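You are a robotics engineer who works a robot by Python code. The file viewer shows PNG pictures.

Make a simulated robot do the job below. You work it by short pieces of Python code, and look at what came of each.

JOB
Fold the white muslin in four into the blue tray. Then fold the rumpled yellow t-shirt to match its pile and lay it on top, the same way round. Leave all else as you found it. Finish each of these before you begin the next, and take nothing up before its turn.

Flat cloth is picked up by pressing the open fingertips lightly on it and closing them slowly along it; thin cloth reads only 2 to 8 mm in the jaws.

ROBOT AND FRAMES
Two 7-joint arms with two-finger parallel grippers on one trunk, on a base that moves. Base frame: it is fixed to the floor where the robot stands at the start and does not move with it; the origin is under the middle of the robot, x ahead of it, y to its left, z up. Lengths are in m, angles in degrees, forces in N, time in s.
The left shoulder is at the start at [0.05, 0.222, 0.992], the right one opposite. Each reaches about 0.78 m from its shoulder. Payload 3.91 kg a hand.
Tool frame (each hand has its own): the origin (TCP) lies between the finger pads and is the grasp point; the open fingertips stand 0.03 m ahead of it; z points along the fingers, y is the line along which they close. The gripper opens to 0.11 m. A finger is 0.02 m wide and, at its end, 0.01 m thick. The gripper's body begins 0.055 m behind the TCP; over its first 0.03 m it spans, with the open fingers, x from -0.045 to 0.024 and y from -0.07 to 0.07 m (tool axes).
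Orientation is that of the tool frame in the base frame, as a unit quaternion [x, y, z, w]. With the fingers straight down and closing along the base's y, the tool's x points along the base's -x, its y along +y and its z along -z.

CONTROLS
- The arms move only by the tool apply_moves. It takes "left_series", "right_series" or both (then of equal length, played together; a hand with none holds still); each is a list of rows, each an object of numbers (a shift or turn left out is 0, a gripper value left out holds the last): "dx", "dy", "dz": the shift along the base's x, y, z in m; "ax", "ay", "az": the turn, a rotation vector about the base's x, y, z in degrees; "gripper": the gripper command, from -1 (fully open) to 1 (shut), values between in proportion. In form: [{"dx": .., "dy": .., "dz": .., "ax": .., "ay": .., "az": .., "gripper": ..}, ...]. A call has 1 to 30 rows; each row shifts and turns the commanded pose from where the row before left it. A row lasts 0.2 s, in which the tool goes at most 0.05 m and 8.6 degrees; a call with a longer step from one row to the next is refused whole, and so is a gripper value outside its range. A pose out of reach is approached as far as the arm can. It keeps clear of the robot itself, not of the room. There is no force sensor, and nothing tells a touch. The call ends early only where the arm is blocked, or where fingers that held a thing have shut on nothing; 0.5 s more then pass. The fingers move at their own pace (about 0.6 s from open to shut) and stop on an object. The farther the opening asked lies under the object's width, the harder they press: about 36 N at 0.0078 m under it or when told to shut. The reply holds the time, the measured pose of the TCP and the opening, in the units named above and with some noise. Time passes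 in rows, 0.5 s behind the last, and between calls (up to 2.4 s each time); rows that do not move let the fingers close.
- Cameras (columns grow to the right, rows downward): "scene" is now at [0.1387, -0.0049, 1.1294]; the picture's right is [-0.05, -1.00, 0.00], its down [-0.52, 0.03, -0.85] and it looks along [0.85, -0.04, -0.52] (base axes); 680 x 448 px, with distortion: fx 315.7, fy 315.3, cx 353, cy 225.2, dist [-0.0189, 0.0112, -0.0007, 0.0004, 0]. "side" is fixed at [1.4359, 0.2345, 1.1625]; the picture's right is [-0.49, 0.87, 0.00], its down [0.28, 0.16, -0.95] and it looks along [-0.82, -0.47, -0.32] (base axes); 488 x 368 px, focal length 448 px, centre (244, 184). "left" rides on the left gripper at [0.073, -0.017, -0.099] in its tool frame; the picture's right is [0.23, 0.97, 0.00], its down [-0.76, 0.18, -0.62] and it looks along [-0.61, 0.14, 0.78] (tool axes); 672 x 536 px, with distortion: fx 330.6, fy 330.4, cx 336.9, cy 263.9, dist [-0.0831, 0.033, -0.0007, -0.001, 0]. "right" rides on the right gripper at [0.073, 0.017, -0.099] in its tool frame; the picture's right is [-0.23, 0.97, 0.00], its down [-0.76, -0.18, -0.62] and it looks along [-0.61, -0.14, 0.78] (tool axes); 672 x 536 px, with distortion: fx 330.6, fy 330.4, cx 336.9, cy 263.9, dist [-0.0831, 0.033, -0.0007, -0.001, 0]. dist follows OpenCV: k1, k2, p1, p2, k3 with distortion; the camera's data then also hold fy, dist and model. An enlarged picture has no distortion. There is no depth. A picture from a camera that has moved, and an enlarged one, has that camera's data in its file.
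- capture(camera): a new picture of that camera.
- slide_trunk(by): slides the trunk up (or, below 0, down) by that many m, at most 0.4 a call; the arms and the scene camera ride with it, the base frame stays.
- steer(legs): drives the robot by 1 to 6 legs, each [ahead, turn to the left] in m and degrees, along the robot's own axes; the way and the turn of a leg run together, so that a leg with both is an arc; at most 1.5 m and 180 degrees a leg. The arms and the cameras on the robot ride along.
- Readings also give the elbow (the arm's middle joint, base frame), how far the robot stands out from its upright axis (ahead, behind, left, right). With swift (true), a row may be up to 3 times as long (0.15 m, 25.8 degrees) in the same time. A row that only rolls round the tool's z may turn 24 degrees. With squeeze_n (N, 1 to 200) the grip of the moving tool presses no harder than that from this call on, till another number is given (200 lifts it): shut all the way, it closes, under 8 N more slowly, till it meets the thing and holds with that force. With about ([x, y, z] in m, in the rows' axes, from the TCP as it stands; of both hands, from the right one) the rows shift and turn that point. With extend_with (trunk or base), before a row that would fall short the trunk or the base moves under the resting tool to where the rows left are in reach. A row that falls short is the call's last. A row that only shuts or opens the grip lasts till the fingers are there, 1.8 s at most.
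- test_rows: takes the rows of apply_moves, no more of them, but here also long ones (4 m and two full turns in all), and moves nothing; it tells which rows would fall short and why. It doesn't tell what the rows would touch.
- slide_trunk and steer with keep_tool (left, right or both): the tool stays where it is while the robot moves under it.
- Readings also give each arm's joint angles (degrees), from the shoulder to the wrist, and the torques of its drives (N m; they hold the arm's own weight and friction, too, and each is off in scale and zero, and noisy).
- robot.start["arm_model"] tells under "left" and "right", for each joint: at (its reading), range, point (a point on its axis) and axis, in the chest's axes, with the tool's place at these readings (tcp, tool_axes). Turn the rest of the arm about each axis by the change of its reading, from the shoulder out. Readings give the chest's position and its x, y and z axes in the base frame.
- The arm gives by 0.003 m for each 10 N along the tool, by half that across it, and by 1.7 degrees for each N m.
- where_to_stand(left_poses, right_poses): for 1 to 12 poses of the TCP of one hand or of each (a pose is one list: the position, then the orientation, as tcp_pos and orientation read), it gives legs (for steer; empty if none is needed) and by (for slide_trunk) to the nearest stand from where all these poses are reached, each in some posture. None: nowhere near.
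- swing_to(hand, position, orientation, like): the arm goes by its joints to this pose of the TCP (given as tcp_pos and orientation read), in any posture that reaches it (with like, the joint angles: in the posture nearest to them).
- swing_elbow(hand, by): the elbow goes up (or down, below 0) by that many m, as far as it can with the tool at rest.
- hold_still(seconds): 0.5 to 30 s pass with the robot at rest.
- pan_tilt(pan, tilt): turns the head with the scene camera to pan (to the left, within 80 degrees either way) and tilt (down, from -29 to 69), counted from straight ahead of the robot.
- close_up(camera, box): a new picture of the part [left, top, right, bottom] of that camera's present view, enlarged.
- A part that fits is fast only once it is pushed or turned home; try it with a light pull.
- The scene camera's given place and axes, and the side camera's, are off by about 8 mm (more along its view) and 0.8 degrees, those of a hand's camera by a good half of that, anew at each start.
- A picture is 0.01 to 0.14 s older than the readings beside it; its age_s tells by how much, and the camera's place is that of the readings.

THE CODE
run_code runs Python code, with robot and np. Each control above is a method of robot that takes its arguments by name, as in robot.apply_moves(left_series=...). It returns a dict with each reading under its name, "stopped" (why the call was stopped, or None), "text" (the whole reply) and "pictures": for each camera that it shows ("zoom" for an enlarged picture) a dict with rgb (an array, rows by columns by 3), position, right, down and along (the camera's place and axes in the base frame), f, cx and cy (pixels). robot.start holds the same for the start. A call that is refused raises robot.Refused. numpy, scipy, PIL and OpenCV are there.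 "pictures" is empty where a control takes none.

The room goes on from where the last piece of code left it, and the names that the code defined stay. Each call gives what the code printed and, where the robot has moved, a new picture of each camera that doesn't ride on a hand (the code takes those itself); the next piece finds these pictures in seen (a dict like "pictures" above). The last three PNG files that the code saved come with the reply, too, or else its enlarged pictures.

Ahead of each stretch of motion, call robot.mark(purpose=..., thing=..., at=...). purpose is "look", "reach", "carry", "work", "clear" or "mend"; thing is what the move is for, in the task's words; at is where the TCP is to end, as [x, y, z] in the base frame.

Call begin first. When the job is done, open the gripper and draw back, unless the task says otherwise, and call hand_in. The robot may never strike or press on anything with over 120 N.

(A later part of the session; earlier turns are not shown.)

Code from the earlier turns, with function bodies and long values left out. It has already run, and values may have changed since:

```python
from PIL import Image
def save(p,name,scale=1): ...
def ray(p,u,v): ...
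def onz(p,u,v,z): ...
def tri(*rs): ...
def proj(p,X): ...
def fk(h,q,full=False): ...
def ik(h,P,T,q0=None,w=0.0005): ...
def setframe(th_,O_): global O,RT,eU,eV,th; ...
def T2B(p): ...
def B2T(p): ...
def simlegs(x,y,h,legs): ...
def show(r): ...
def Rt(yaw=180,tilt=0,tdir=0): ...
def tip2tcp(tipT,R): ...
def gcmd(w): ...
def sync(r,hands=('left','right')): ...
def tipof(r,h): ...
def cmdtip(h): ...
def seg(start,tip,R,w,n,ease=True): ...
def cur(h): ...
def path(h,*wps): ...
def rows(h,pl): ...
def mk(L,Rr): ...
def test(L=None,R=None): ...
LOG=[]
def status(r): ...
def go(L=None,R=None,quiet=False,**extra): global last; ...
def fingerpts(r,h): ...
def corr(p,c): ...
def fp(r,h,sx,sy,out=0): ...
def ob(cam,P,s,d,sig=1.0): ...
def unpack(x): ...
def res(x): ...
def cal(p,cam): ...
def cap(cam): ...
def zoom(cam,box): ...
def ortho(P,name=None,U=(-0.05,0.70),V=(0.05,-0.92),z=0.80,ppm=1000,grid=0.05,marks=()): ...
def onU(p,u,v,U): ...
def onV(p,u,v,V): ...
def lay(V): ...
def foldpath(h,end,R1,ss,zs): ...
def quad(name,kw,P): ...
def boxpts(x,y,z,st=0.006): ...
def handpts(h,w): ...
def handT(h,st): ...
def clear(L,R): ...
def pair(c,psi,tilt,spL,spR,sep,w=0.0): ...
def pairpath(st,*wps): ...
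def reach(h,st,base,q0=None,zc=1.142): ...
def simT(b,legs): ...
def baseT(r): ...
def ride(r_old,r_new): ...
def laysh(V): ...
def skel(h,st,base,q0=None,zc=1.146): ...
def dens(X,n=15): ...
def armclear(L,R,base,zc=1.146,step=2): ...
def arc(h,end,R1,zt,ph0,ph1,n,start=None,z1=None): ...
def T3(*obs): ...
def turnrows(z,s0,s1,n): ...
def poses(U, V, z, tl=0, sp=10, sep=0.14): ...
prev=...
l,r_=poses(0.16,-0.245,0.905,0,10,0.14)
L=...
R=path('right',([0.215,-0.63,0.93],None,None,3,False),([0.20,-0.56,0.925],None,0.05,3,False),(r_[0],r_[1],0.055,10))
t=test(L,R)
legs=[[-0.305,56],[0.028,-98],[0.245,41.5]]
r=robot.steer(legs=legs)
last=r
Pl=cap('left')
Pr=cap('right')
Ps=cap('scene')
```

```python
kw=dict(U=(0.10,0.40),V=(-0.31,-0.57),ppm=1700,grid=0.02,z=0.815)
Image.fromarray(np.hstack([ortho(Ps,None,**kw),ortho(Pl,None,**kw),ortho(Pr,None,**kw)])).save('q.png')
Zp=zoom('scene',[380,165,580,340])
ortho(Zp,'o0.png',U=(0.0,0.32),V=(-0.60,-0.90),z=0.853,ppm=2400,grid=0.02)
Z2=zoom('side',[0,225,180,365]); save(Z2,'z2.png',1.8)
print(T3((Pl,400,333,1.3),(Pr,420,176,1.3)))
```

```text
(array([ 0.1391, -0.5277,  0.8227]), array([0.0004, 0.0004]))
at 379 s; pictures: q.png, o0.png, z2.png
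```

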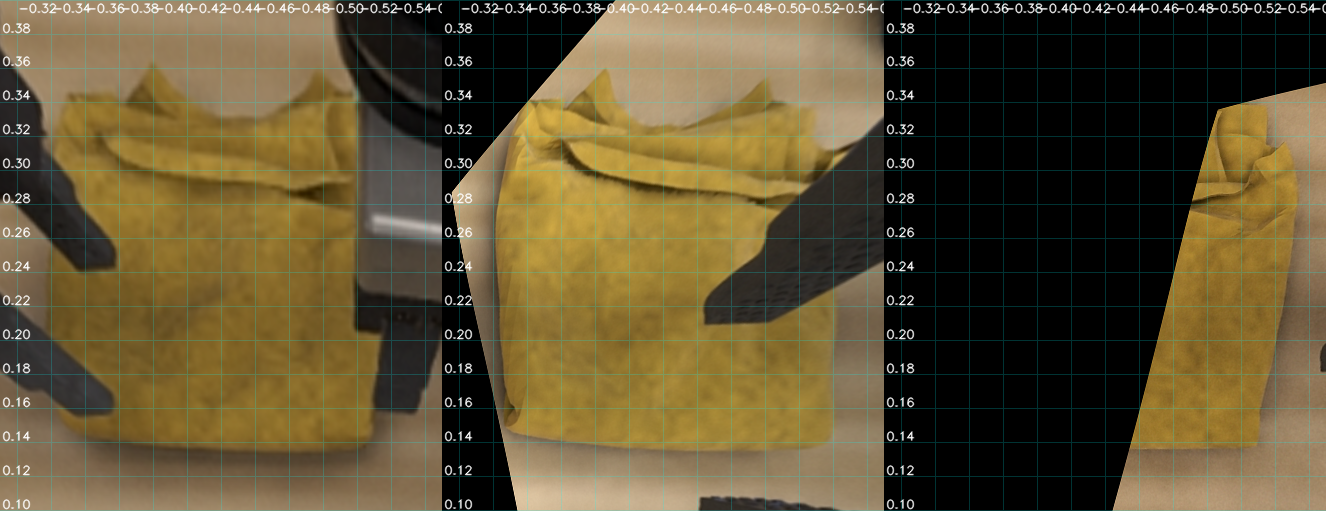

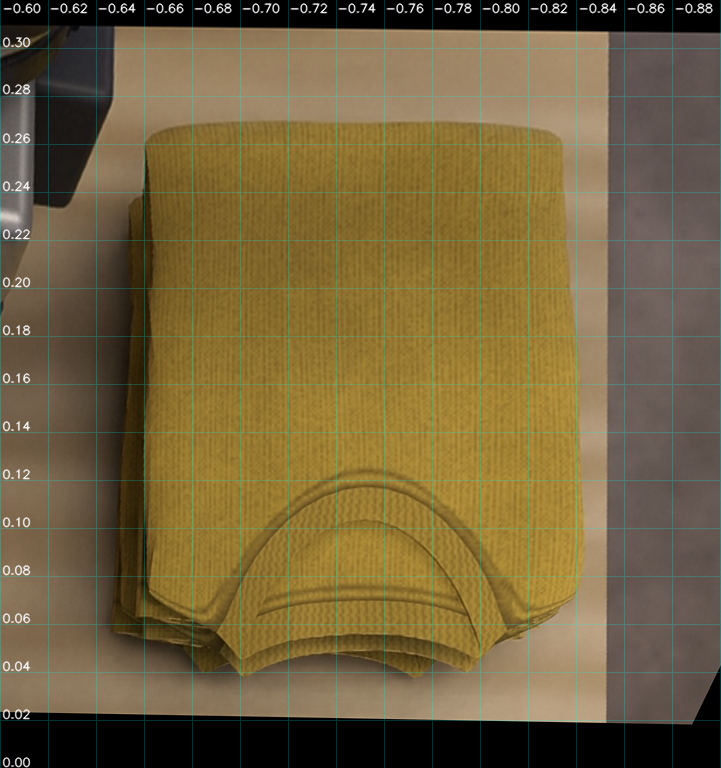

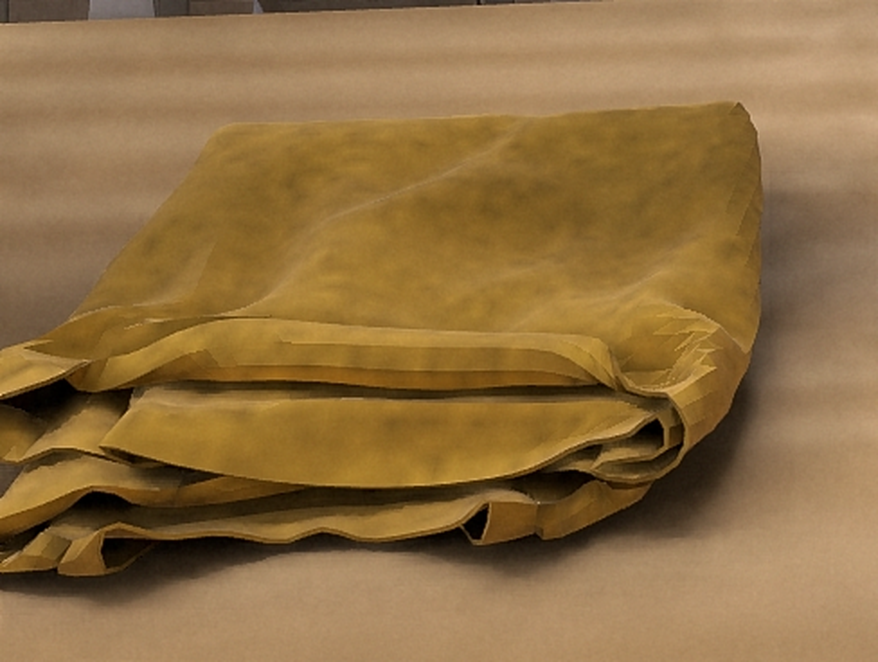

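```python
l,r_=poses(0.145,-0.439,0.8045,9,10,0.140)
pl=np.array([0.148,-0.371,0.8047]);pr=np.array([0.144,-0.510,0.8042])
robot.mark(purpose="reach",thing="yellow t-shirt, fold edge",at=[float(x) for x in tip2tcp(pl,l[1])])
L=path('left',(pl+[-0.002,0,0.045],l[1],0.046,4,False),(pl,None,None,4),(None,None,None,1),(pl+[0.015,0,0.0022],None,0.0,10,False),(None,None,None,1))
R=path('right',(pr+[-0.002,0,0.045],r_[1],0.046,4,False),(pr,None,None,4),(None,None,None,1),(pr+[0.015,0,0.0022],None,0.0,10,False),(None,None,None,1))
print(clear(L,R))
t=test(L,R)
if 'every row' in t['text']:
    r=go(L[:9],R[:9])
    Pl=cap('left'); save(Pl,'l0.png',1.3)
    Pr=cap('right'); save(Pr,'r0.png',1.3)
    Z2=zoom('side',[0,200,200,365]); save(Z2,'z2.png',1.8)
Lc,Rc=L[9:],R[9:]
```

```text
[34 34 33 33 33 33 33 33 33 33 33 33 33 33 33 33 33 33 33 33]
left_series 20 max step 0.0171 2.29
right_series 20 max step 0.0173 2.24
every row is in reach
t 381.3 stopped None
left tip [ 0.1484 -0.3709  0.8067] err [0.4 0.1 2. ] ang 0.19 gap 0.0461 q [58.4, 68.8, -85.5, 132.3, 59.8, -66.9, -22.3] tau [3.51, 2.51, 2.7, 1.81, 0.31, 0.02, 0.11]
right tip [ 0.1437 -0.5097  0.8056] err [-0.3  0.3  1.4] ang 0.23 gap 0.0461 q [89.0, 5.0, -114.3, 109.3, -112.3, 60.5, 21.1] tau [9.12, -0.7, 3.79, 0.54, -0.24, -0.18, 0.18]
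at 381 s; pictures: scene, side, l0.png, r0.png, z2.png
```

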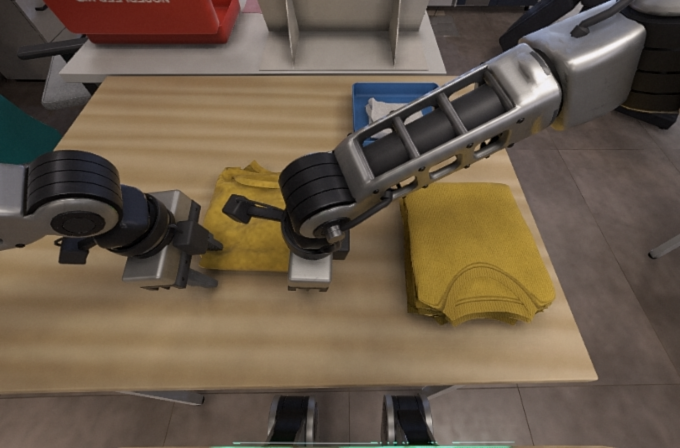

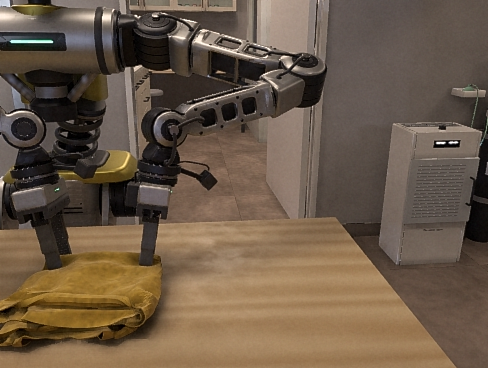

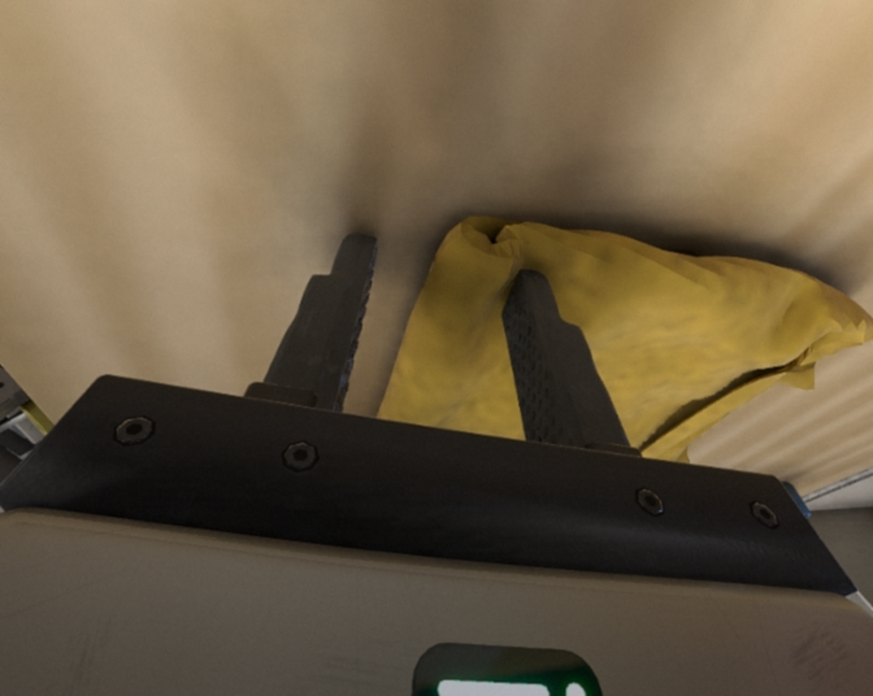

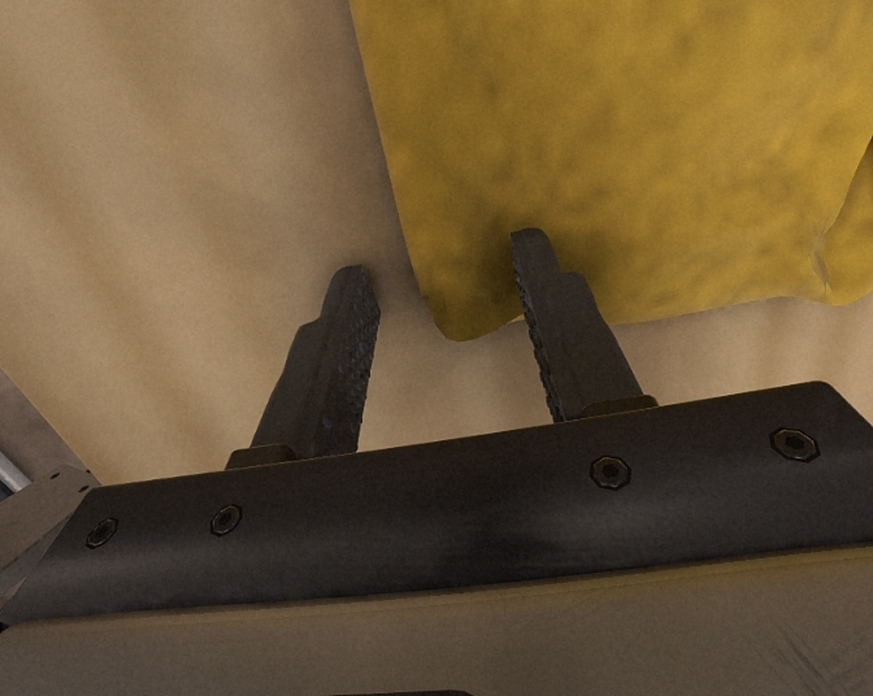

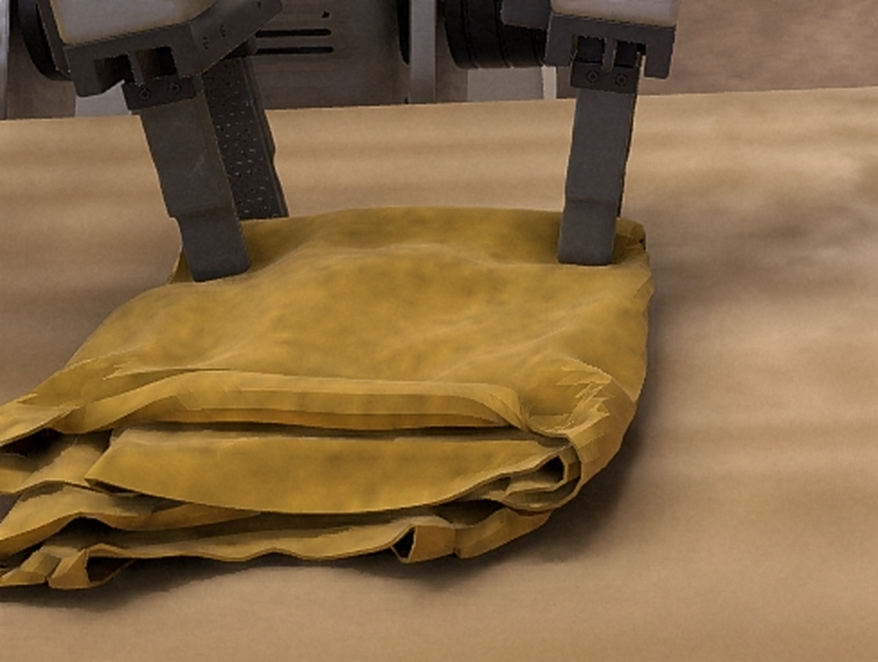

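```python
r=go(Lc,Rc)
if r['left_finger_gap']>0.002 and r['right_finger_gap']>0.002:
    robot.mark(purpose="carry",thing="yellow t-shirt onto its pile",at=[float(x) for x in tip2tcp(np.array([0.245,-0.68,0.875]),Rt(90,20,180))])
    l,r_=poses(0.2,-0.44,0.9,3,10,0.14)
    dl=np.array([0.022,0,0.09])
    L=path('left',(cur('left')[0]+dl,l[1],None,5));R=path('right',(cur('right')[0]+dl+[0.002,-0.001,0],r_[1],None,5))
    r=go(L,R)
Pl=cap('left'); save(Pl,'l0.png',1.3)
Pr=cap('right'); save(Pr,'r0.png',1.3)
Z2=zoom('side',[0,170,220,365]); save(Z2,'z2.png',1.8)
```

```text
t 383.8 stopped None
left tip [ 0.1626 -0.3709  0.8084] err [-0.4  0.1  1.5] ang 0.42 gap 0.0074 q [59.2, 67.7, -84.6, 129.8, 61.7, -66.9, -24.2] tau [4.01, 2.79, 3.26, 1.14, 0.0, 0.18, 0.12]
right tip [ 0.1587 -0.5096  0.8067] err [-0.3  0.4  0.3] ang 0.05 gap 0.007 q [89.2, 5.4, -113.9, 106.9, -110.7, 59.9, 17.8] tau [11.47, 0.26, 4.81, -0.03, -0.17, 0.03, 0.07]
t 385.6 stopped None
left tip [ 0.1851 -0.3705  0.8973] err [0.1 0.5 0.4] ang 0.43 gap 0.007 q [72.6, 65.3, -77.1, 125.7, 84.6, -81.4, -29.9] tau [6.2, 1.51, 4.93, 0.37, 0.19, 0.08, 0.09]
right tip [ 0.1832 -0.5107  0.8966] err [0.2 0.3 0.2] ang 0.2 gap 0.0067 q [97.5, 9.3, -103.6, 103.1, -89.0, 66.4, 2.6] tau [11.69, 0.47, 5.84, -0.94, -0.07, -0.05, 0.08]
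at 386 s; pictures: scene, side, l0.png, r0.png, z2.png
```

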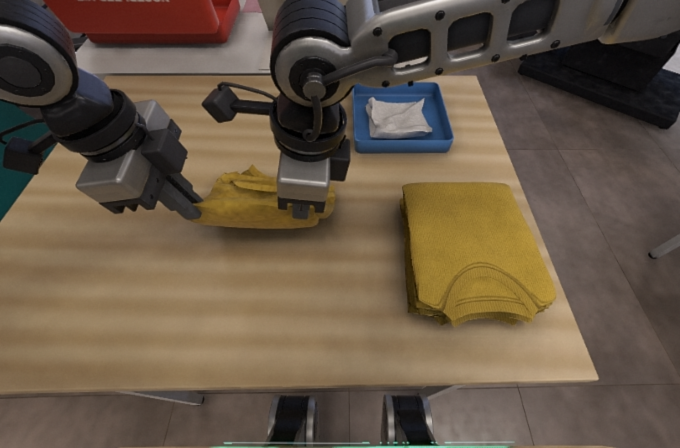

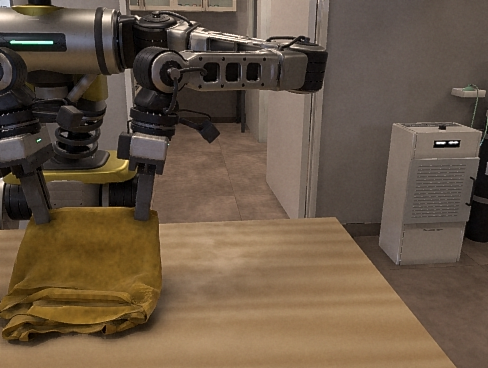

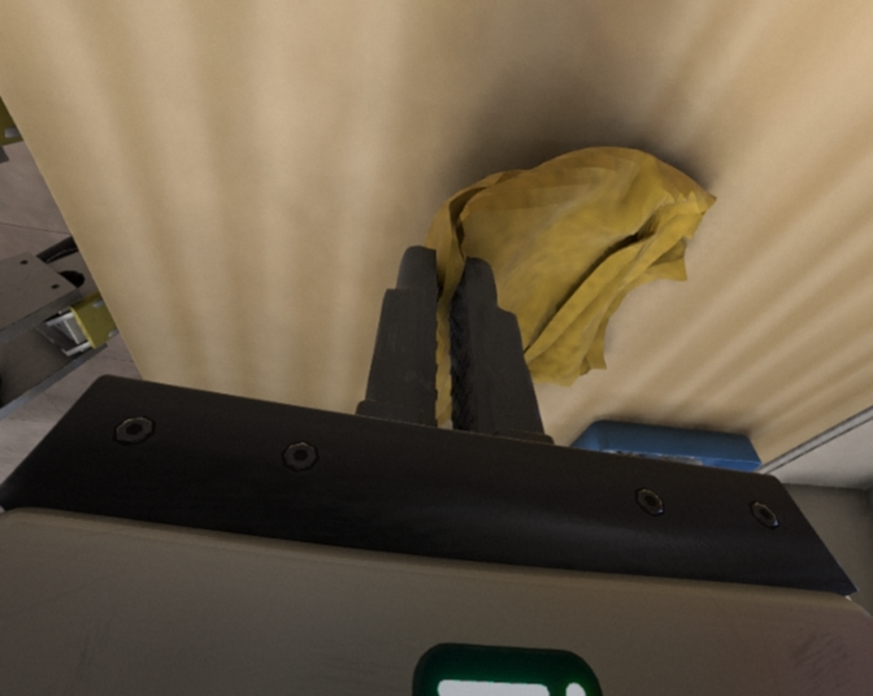

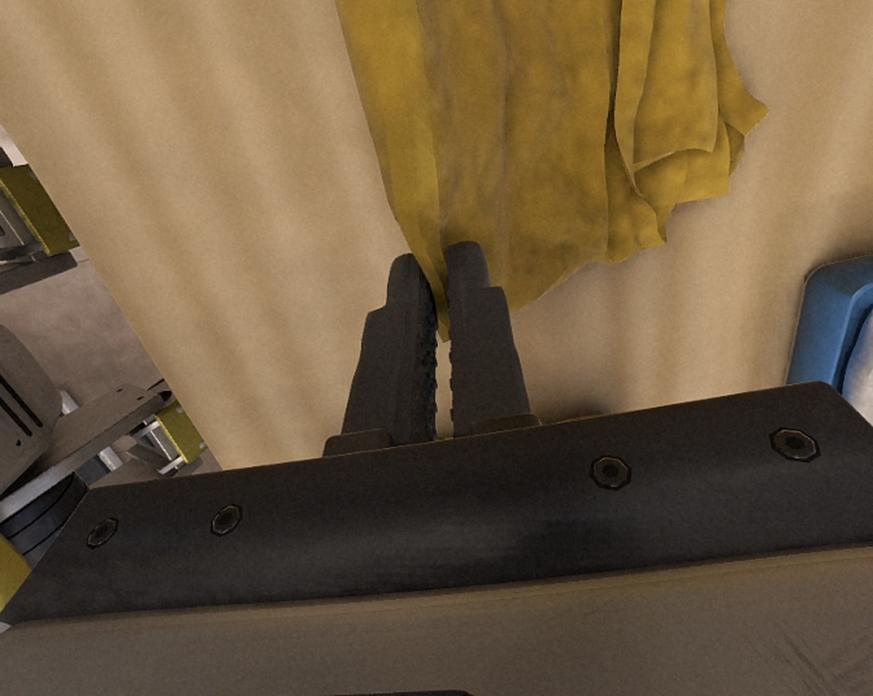

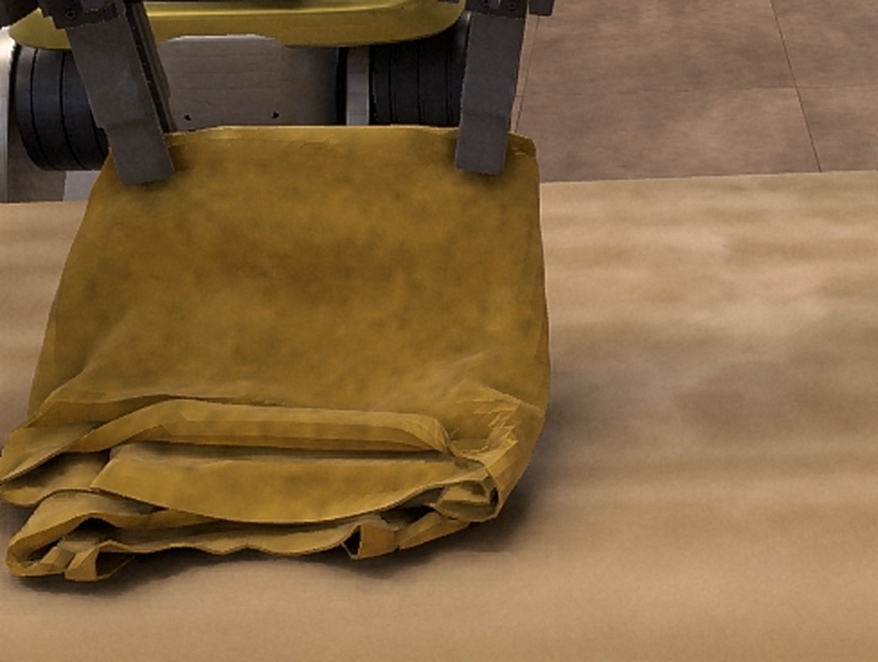

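```python
def both(*wps):
    # wps: (U,V,z,tilt,n,ease)
    WL=[];WR=[]
    for U,V,z,tl,n,e in wps:
        l,r_=poses(U,V,z,tl,10,0.140)
        WL.append((l[0],l[1],None,n,e));WR.append((r_[0],r_[1],None,n,e))
    return path('left',*WL),path('right',*WR)
L,R=both((0.215,-0.441,0.97,0,3,False),(0.225,-0.445,1.025,0,3,False),(0.215,-0.47,1.06,0,3,False))
t=test(L,R)
if 'every row' in t['text']:
    r=go(L,R)
    Pl=cap('left'); save(Pl,'l0.png',1.3)
    Z1=zoom('scene',[120,60,440,290]); save(Z1,'z1.png',1.6)
    Z2=zoom('side',[0,100,200,340]); save(Z2,'z2.png',1.8)
```

```text
left_series 9 max step 0.0266 1.0
right_series 9 max step 0.027 1.0
every row is in reach
t 388.1 stopped None
left tip [ 0.2149 -0.4001  1.0598] err [-0.1 -0.1 -0.2] ang 0.35 gap 0.007 q [93.3, 51.3, -68.1, 110.7, 105.7, -102.8, -25.7] tau [7.03, -0.27, 4.43, -1.47, 0.17, 0.17, 0.12]
right tip [ 0.2154 -0.54    1.0593] err [ 0.4  0.  -0.7] ang 0.26 gap 0.0067 q [110.2, 14.6, -89.6, 93.0, -68.1, 84.4, -11.9] tau [12.44, 0.67, 5.61, -2.31, 0.01, -0.06, 0.1]
at 389 s; pictures: scene, side, l0.png, z1.png, z2.png
```

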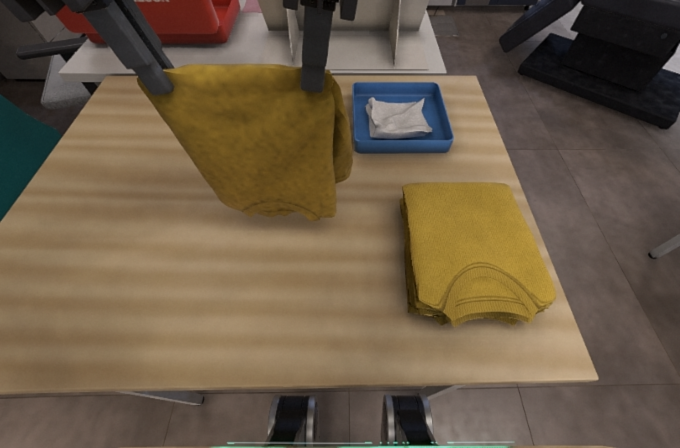

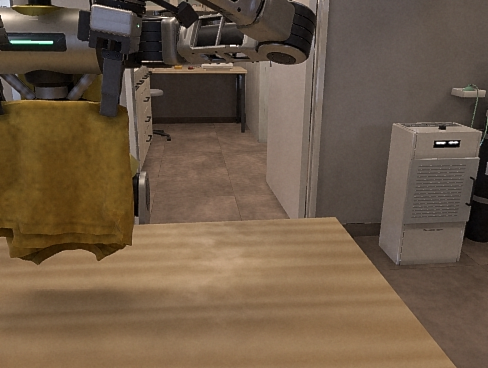

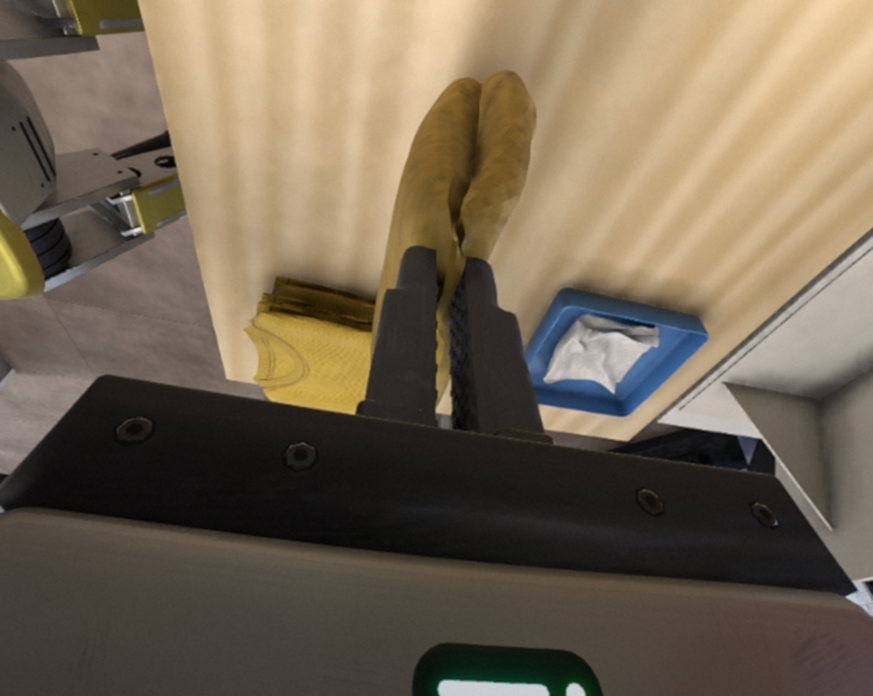

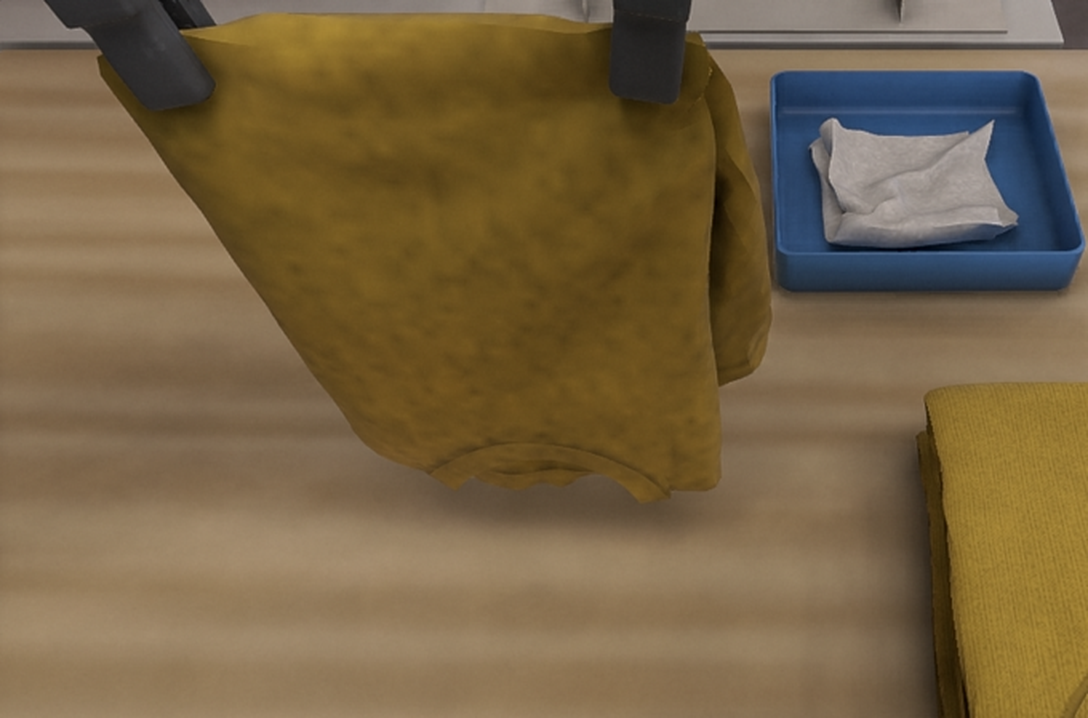

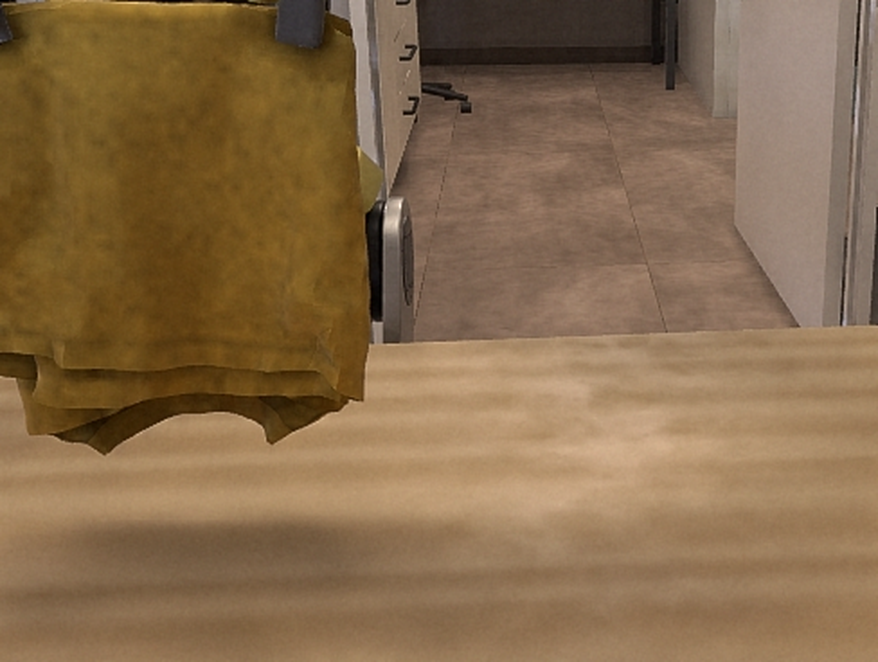

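```python
print('tipL',T3((Z1,455,490,1.6),(Z2,272,444,1.8)))
print('tipR',T3((Z1,642,502,1.6),(Z2,105,455,1.8)))
print('shoulderR',T3((Z1,718,488,1.6),(Z2,28,433,1.8)))
for nm,P,u,v,s,U in (('hemL',Z2,363,400,1.8,0.228),('hem mid',Z2,180,370,1.8,0.232),('backhem',Z2,180,395,1.8,0.225),('topL',Z2,352,22,1.8,0.215),('hemR',Z1,755,370,1.6,0.23),('hemRout',Z1,772,320,1.6,0.23),('shL',Z1,375,452,1.6,0.21)):
    try: print(nm,np.round(onU(P,u/s,v/s,U),4))
    except Exception as e: print(e)
```

```text
tipL (array([ 0.2131, -0.4298,  0.842 ]), array([0.0049, 0.0049]))
tipR (array([ 0.2086, -0.5194,  0.8365]), array([0.0031, 0.0031]))
shoulderR (array([ 0.207 , -0.5574,  0.8505]), array([0.0028, 0.0028]))
hemL [ 0.228  -0.3829  0.8715]
hem mid [ 0.232  -0.4718  0.8946]
backhem [ 0.225  -0.4754  0.8774]
topL [ 0.215  -0.3764  1.0674]
hemR [ 0.23   -0.5733  0.9079]
hemRout [ 0.23   -0.5806  0.9391]
shL [ 0.21   -0.3973  0.8763]
at 389 s; pictures: none, as the robot has not moved
```

```python
VP=-0.746
lay=[(0.012,0.212,-9),(0.035,0.198,-10),(0.065,0.177,-12),(0.10,0.149,-14),(0.135,0.117,-17),(0.165,0.085,-20),(0.19,0.055,-22),(0.205,0.032,-24),(0.21,0.019,-24)]
W1=[(0.17,-0.54,1.088,-2,4,False),(0.10,-0.66,1.090,-5,5,False),(0.055,VP,1.084,-8,6,True)]
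W2=[(0.045+x,VP,0.853+h,tl,1,False) for x,h,tl in lay]
L,R=both(*(W1+W2))
print(clear(L,R)); b=baseT(last)
t=test(L,R)
ql=qr=None
for l,r_ in list(zip(L,R))[3::3]+[(L[-1],R[-1])]:
    ql,e1,_=reach('left',l,b,ql,zc=1.146);qr,e2,_=reach('right',r_,b,qr,zc=1.146);print(l[0].round(3),ql.round(),round(e1,4),qr.round(),round(e2,4))
```

```text
[35 35 34 34 34 34 34 34 34 34 34 34 34 34 34 34 34 34 33 33 33 32 32 32]
left_series 24 max step 0.0488 3.0
right_series 24 max step 0.0488 3.0
every row is in reach
[ 0.17  -0.47   1.088] [  99.   40.  -68.  113.  112. -103.  -10.] 0.0 [114.  29. -86. 107. -62.  89. -11.] 0.0
[ 0.128 -0.542  1.089] [102.  27. -70. 114. 114. -98.   4.] 0.0 [115.  45. -84. 119. -57.  92. -12.] 0.0
[ 0.095 -0.6    1.089] [105.  16. -73. 111. 115. -93.  11.] 0.0 [115.  58. -82. 127. -53.  97. -16.] 0.0
[ 0.068 -0.651  1.086] [110.   7. -77. 107. 118. -87.  15.] 0.0 [116.  70. -81. 130. -50. 102. -22.] 0.0
[ 0.057 -0.676  1.065] [109.   3. -80. 105. 117. -83.  16.] 0.0 [113.  77. -83. 133. -52. 103. -27.] 0.0
[ 0.145 -0.676  1.002] [ 97.   4. -86.  90. 112. -85.  -3.] 0.0 [102.  66. -91. 115. -64.  98. -39.] 0.0
[ 0.235 -0.676  0.908] [ 85.  -4. -90.  56. 110. -89. -29.] 0.0 [ 90.  48. -97.  84. -69.  96. -55.] 0.0
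[ 0.255 -0.676  0.872] [ 82. -10. -92.  41. 110. -91. -39.] 0.0 [ 86.  42. -98.  74. -69.  95. -60.] 0.0
at 389 s; pictures: scene, side
```

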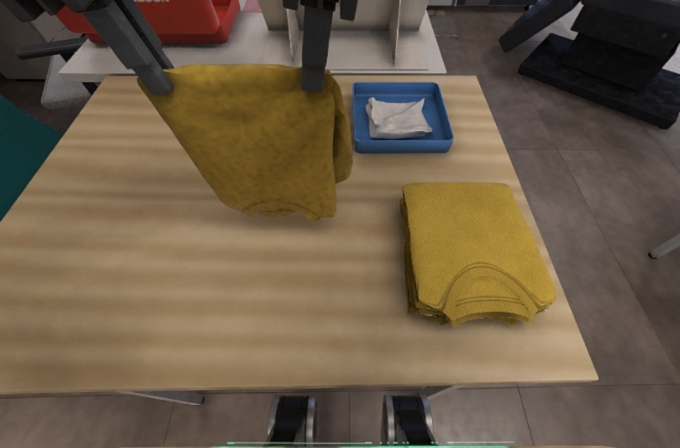

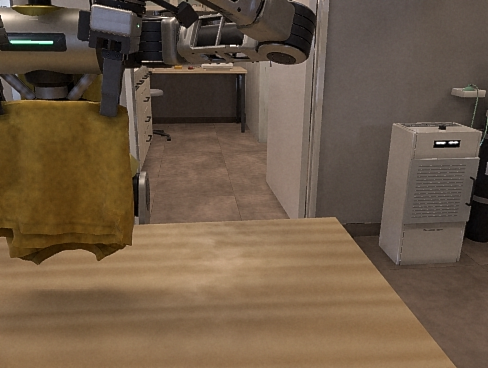

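```python
r=go(L[:15],R[:15])
Pl=cap('left'); save(Pl,'l0.png',1.3)
Pr=cap('right'); save(Pr,'r0.png',1.3)
Z1=zoom('scene',[380,160,680,400]); save(Z1,'z1.png',1.6)
```

```text
t 392.9 stopped None
left tip [ 0.0554 -0.6756  1.084 ] err [0.4 0.4 0. ] ang 0.33 gap 0.007 q [105.2, 1.7, -72.8, 105.1, 113.7, -90.3, 19.5] tau [6.51, 1.46, 4.69, -1.98, 0.3, 0.23, 0.09]
right tip [ 0.0551 -0.8159  1.0837] err [ 0.1  0.1 -0.3] ang 0.4 gap 0.0067 q [113.4, 75.1, -78.2, 131.8, -48.9, 105.4, -24.4] tau [5.63, -2.51, 3.69, -2.3, 0.12, -0.04, 0.14]
at 394 s; pictures: scene, side, l0.png, r0.png, z1.png
```

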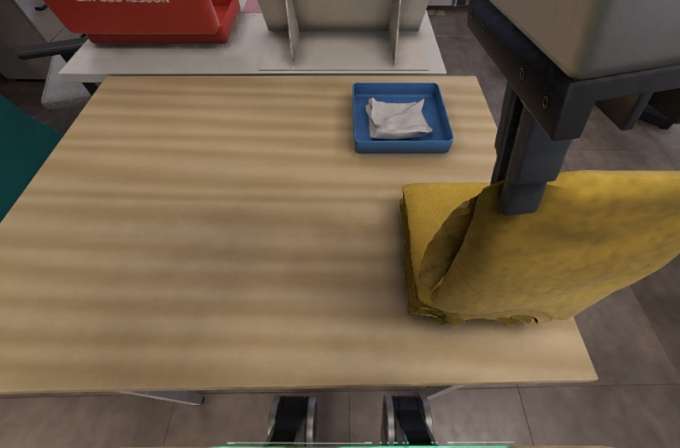

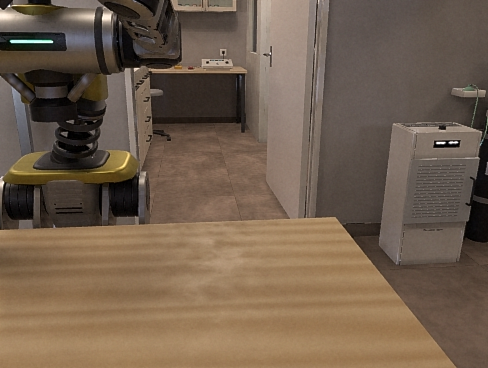

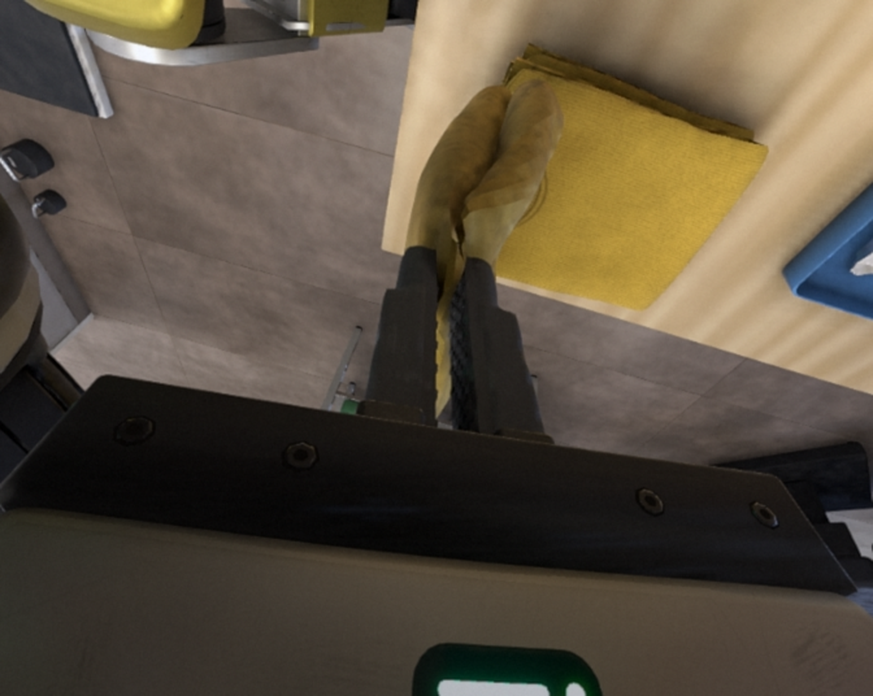

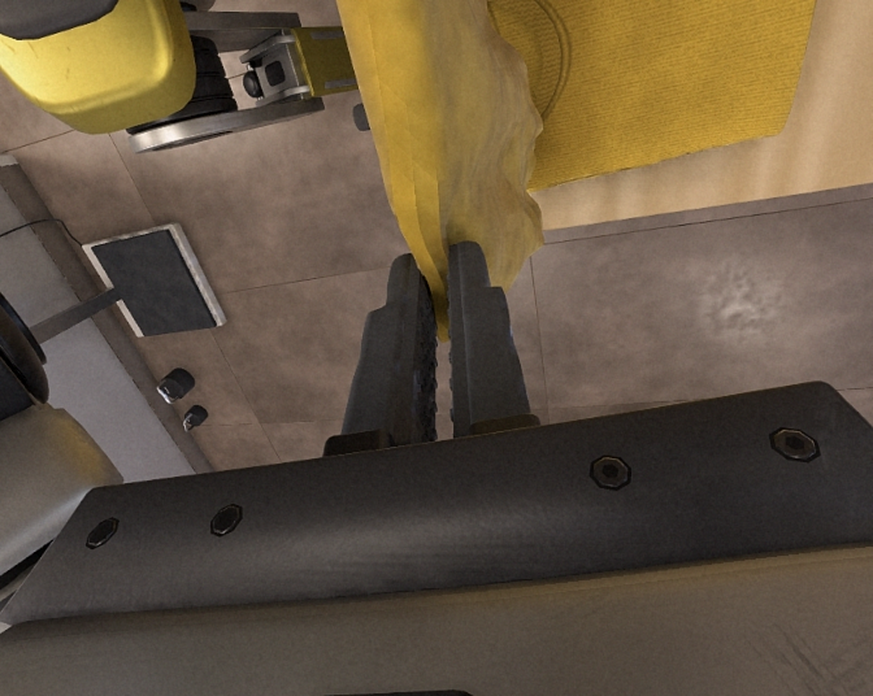

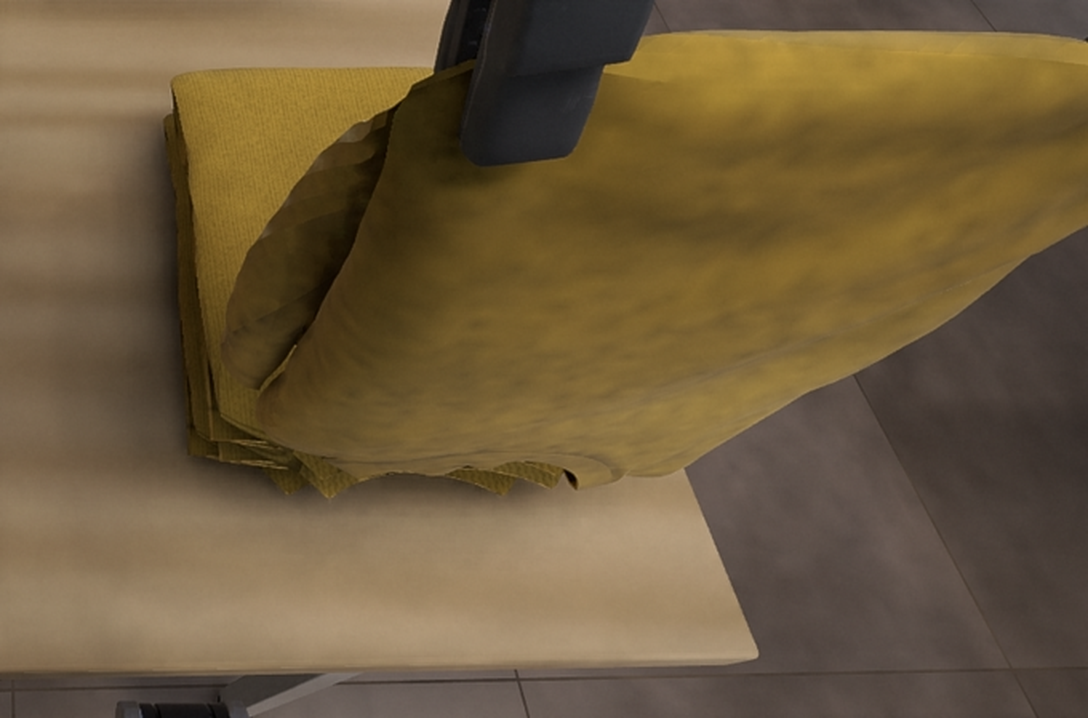

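```python
def oz(P,u,v,s,z): return B2T(onz(P,u/s,v/s,z)).round(4)
print('tipR',oz(Z1,577,488,1.6,0.862),oz(Z1,577,488,1.6,0.87))
print('shoulderR',oz(Z1,680,472,1.6,0.875))
print('shoulderL',oz(Z1,260,430,1.6,0.895))
print('hemL',oz(Z1,258,388,1.6,0.895))
# pile near-end heights from the earlier and present stands
Zq=zoom('scene',[400,270,580,345]); save(Zq,'z1.png',1.8)
Zl=zoom('left',[340,10,460,130]); save(Zl,'z2.png',1.5)
```

```text
tipR [ 0.0378 -0.7996  0.862 ] [ 0.0355 -0.7947  0.87  ]
shoulderR [ 0.0396 -0.8345  0.875 ]
shoulderL [ 0.0523 -0.6665  0.895 ]
hemL [ 0.0691 -0.6684  0.895 ]
at 394 s; pictures: z1.png, z2.png
```

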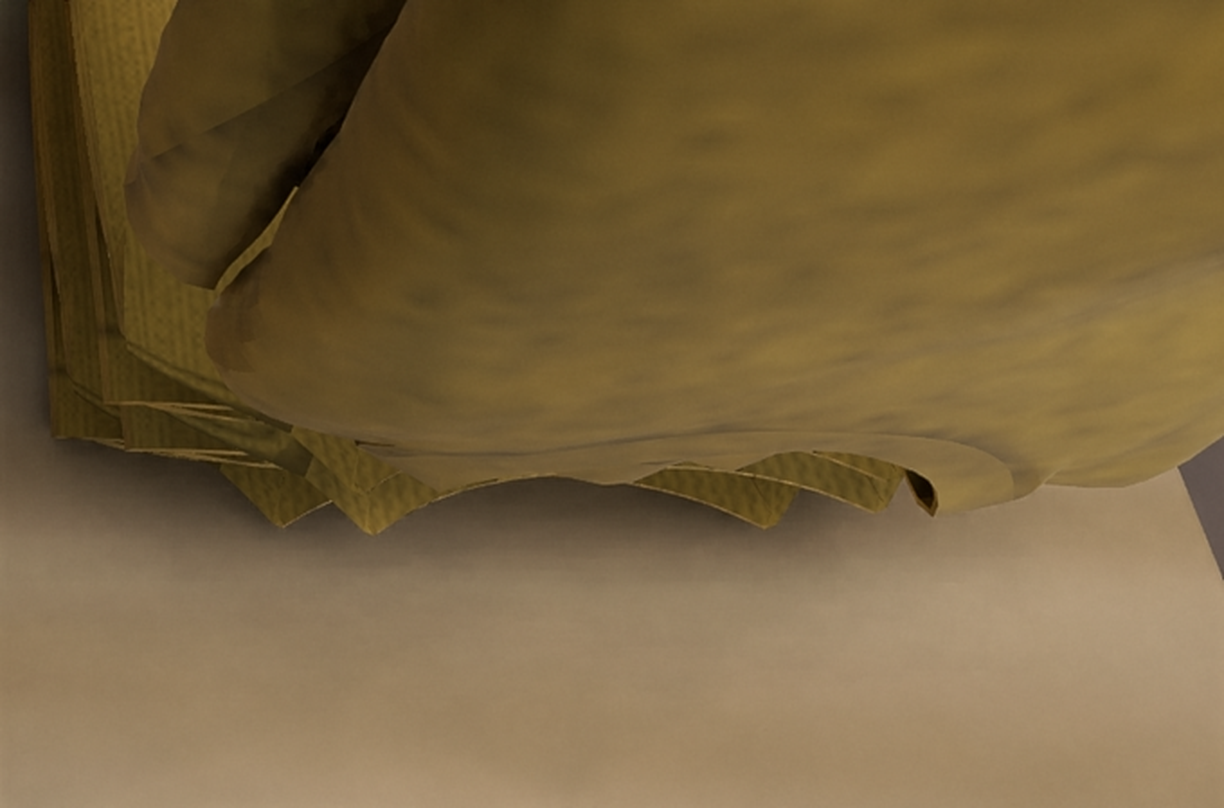

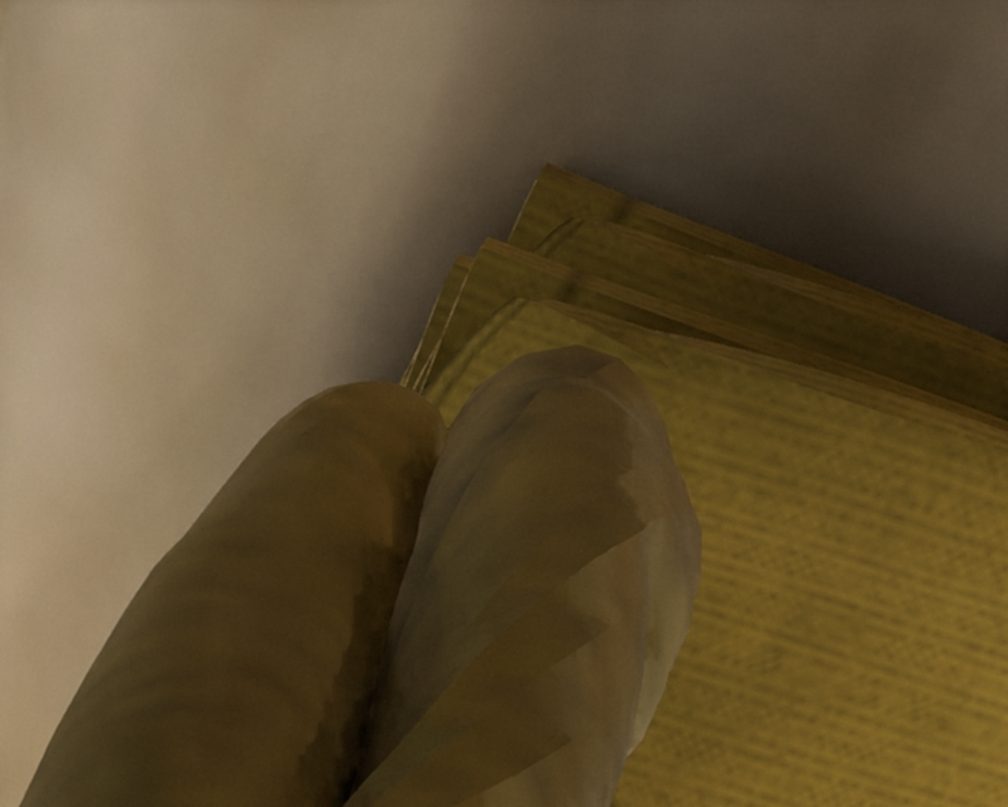

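```python
print('top shoulder',T3((Zq,125,338,1.8),(Zl,528,300,1.5)))
print('top hem corner',T3((Zq,120,403,1.8),(Zl,488,238,1.5)))
print('bottom hem corner',T3((Zq,53,437,1.8),(Zl,548,164,1.5)))
print('far corner',T3((Z1,173,80,1.6),(Pl,767,148,1.3)))
```

```text
top shoulder (array([ 0.0723, -0.6594,  0.8609]), array([0.0009, 0.0009]))
top hem corner (array([ 0.0648, -0.6584,  0.8469]), array([0.0025, 0.0025]))
bottom hem corner (array([ 0.0718, -0.6542,  0.8055]), array([0.0013, 0.0013]))
far corner (array([ 0.2507, -0.6581,  0.8652]), array([0.001, 0.001]))
at 394 s; pictures: none, as the robot has not moved
```

```python
ims=[]
for z in (0.853,0.865):
    kw=dict(U=(0.03,0.30),V=(-0.63,-0.87),ppm=1700,grid=0.02,z=z)
    ims.append(np.hstack([ortho(Zp,None,**kw),ortho(Pl,None,**kw),ortho(Pr,None,**kw)]))
Image.fromarray(np.vstack(ims)).save('q.png')
```

```text
at 394 s; pictures: q.png
```

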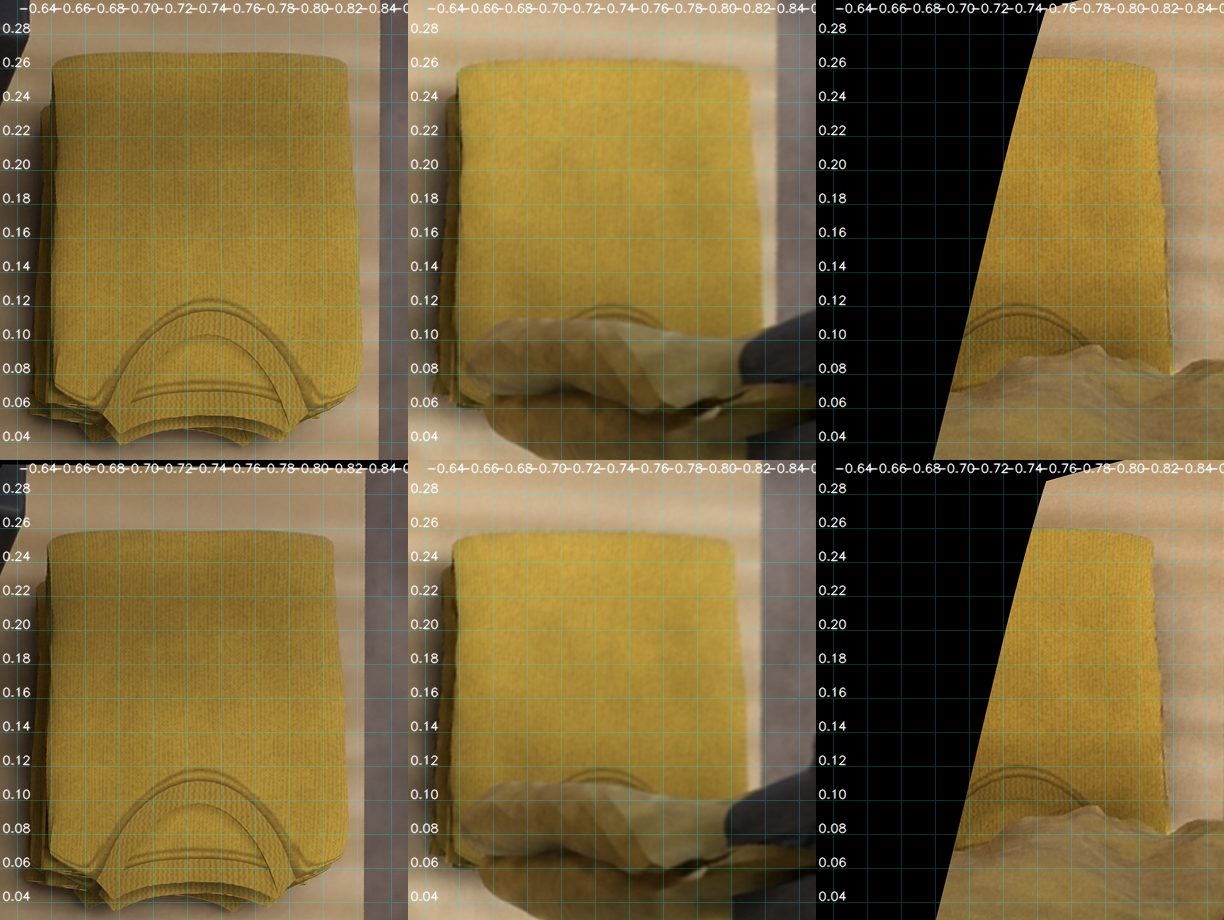

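```python
VP=-0.744
W=[(0.043,VP,1.068,-8,2,False),(0.058,VP,1.064,-9,1,False),(0.078,VP,1.058,-10,1,False),(0.105,VP,1.042,-12,2,False),(0.14,VP,1.012,-14,2,False),(0.175,VP,0.978,-17,2,False),(0.205,VP,0.944,-20,2,False),(0.23,VP,0.912,-22,2,False),(0.245,VP,0.890,-24,2,False)]
L,R=both(*W)
t=test(L,R)
if 'every row' in t['text']:
    r=go(L[:8],R[:8])
    Pl=cap('left'); save(Pl,'l0.png',1.3)
    Z1=zoom('scene',[380,150,680,380]); save(Z1,'z1.png',1.6)
Lc,Rc=L[8:],R[8:]
```

```text
left_series 16 max step 0.0251 1.5
right_series 16 max step 0.0251 1.5
every row is in reach
t 395.6 stopped None
left tip [ 0.1401 -0.6736  1.0112] err [ 0.1  0.4 -0.8] ang 0.15 gap 0.007 q [93.7, 4.4, -79.9, 92.0, 108.1, -90.2, 0.6] tau [8.81, 0.9, 5.21, -0.15, 0.5, 0.12, 0.21]
right tip [ 0.1405 -0.8141  1.011 ] err [ 0.5 -0.1 -1. ] ang 0.18 gap 0.0067 q [102.6, 65.2, -89.8, 116.2, -62.6, 98.9, -36.6] tau [9.51, -1.07, 5.33, -0.85, 0.12, -0.02, 0.14]
at 396 s; pictures: scene, side, l0.png, z1.png
```

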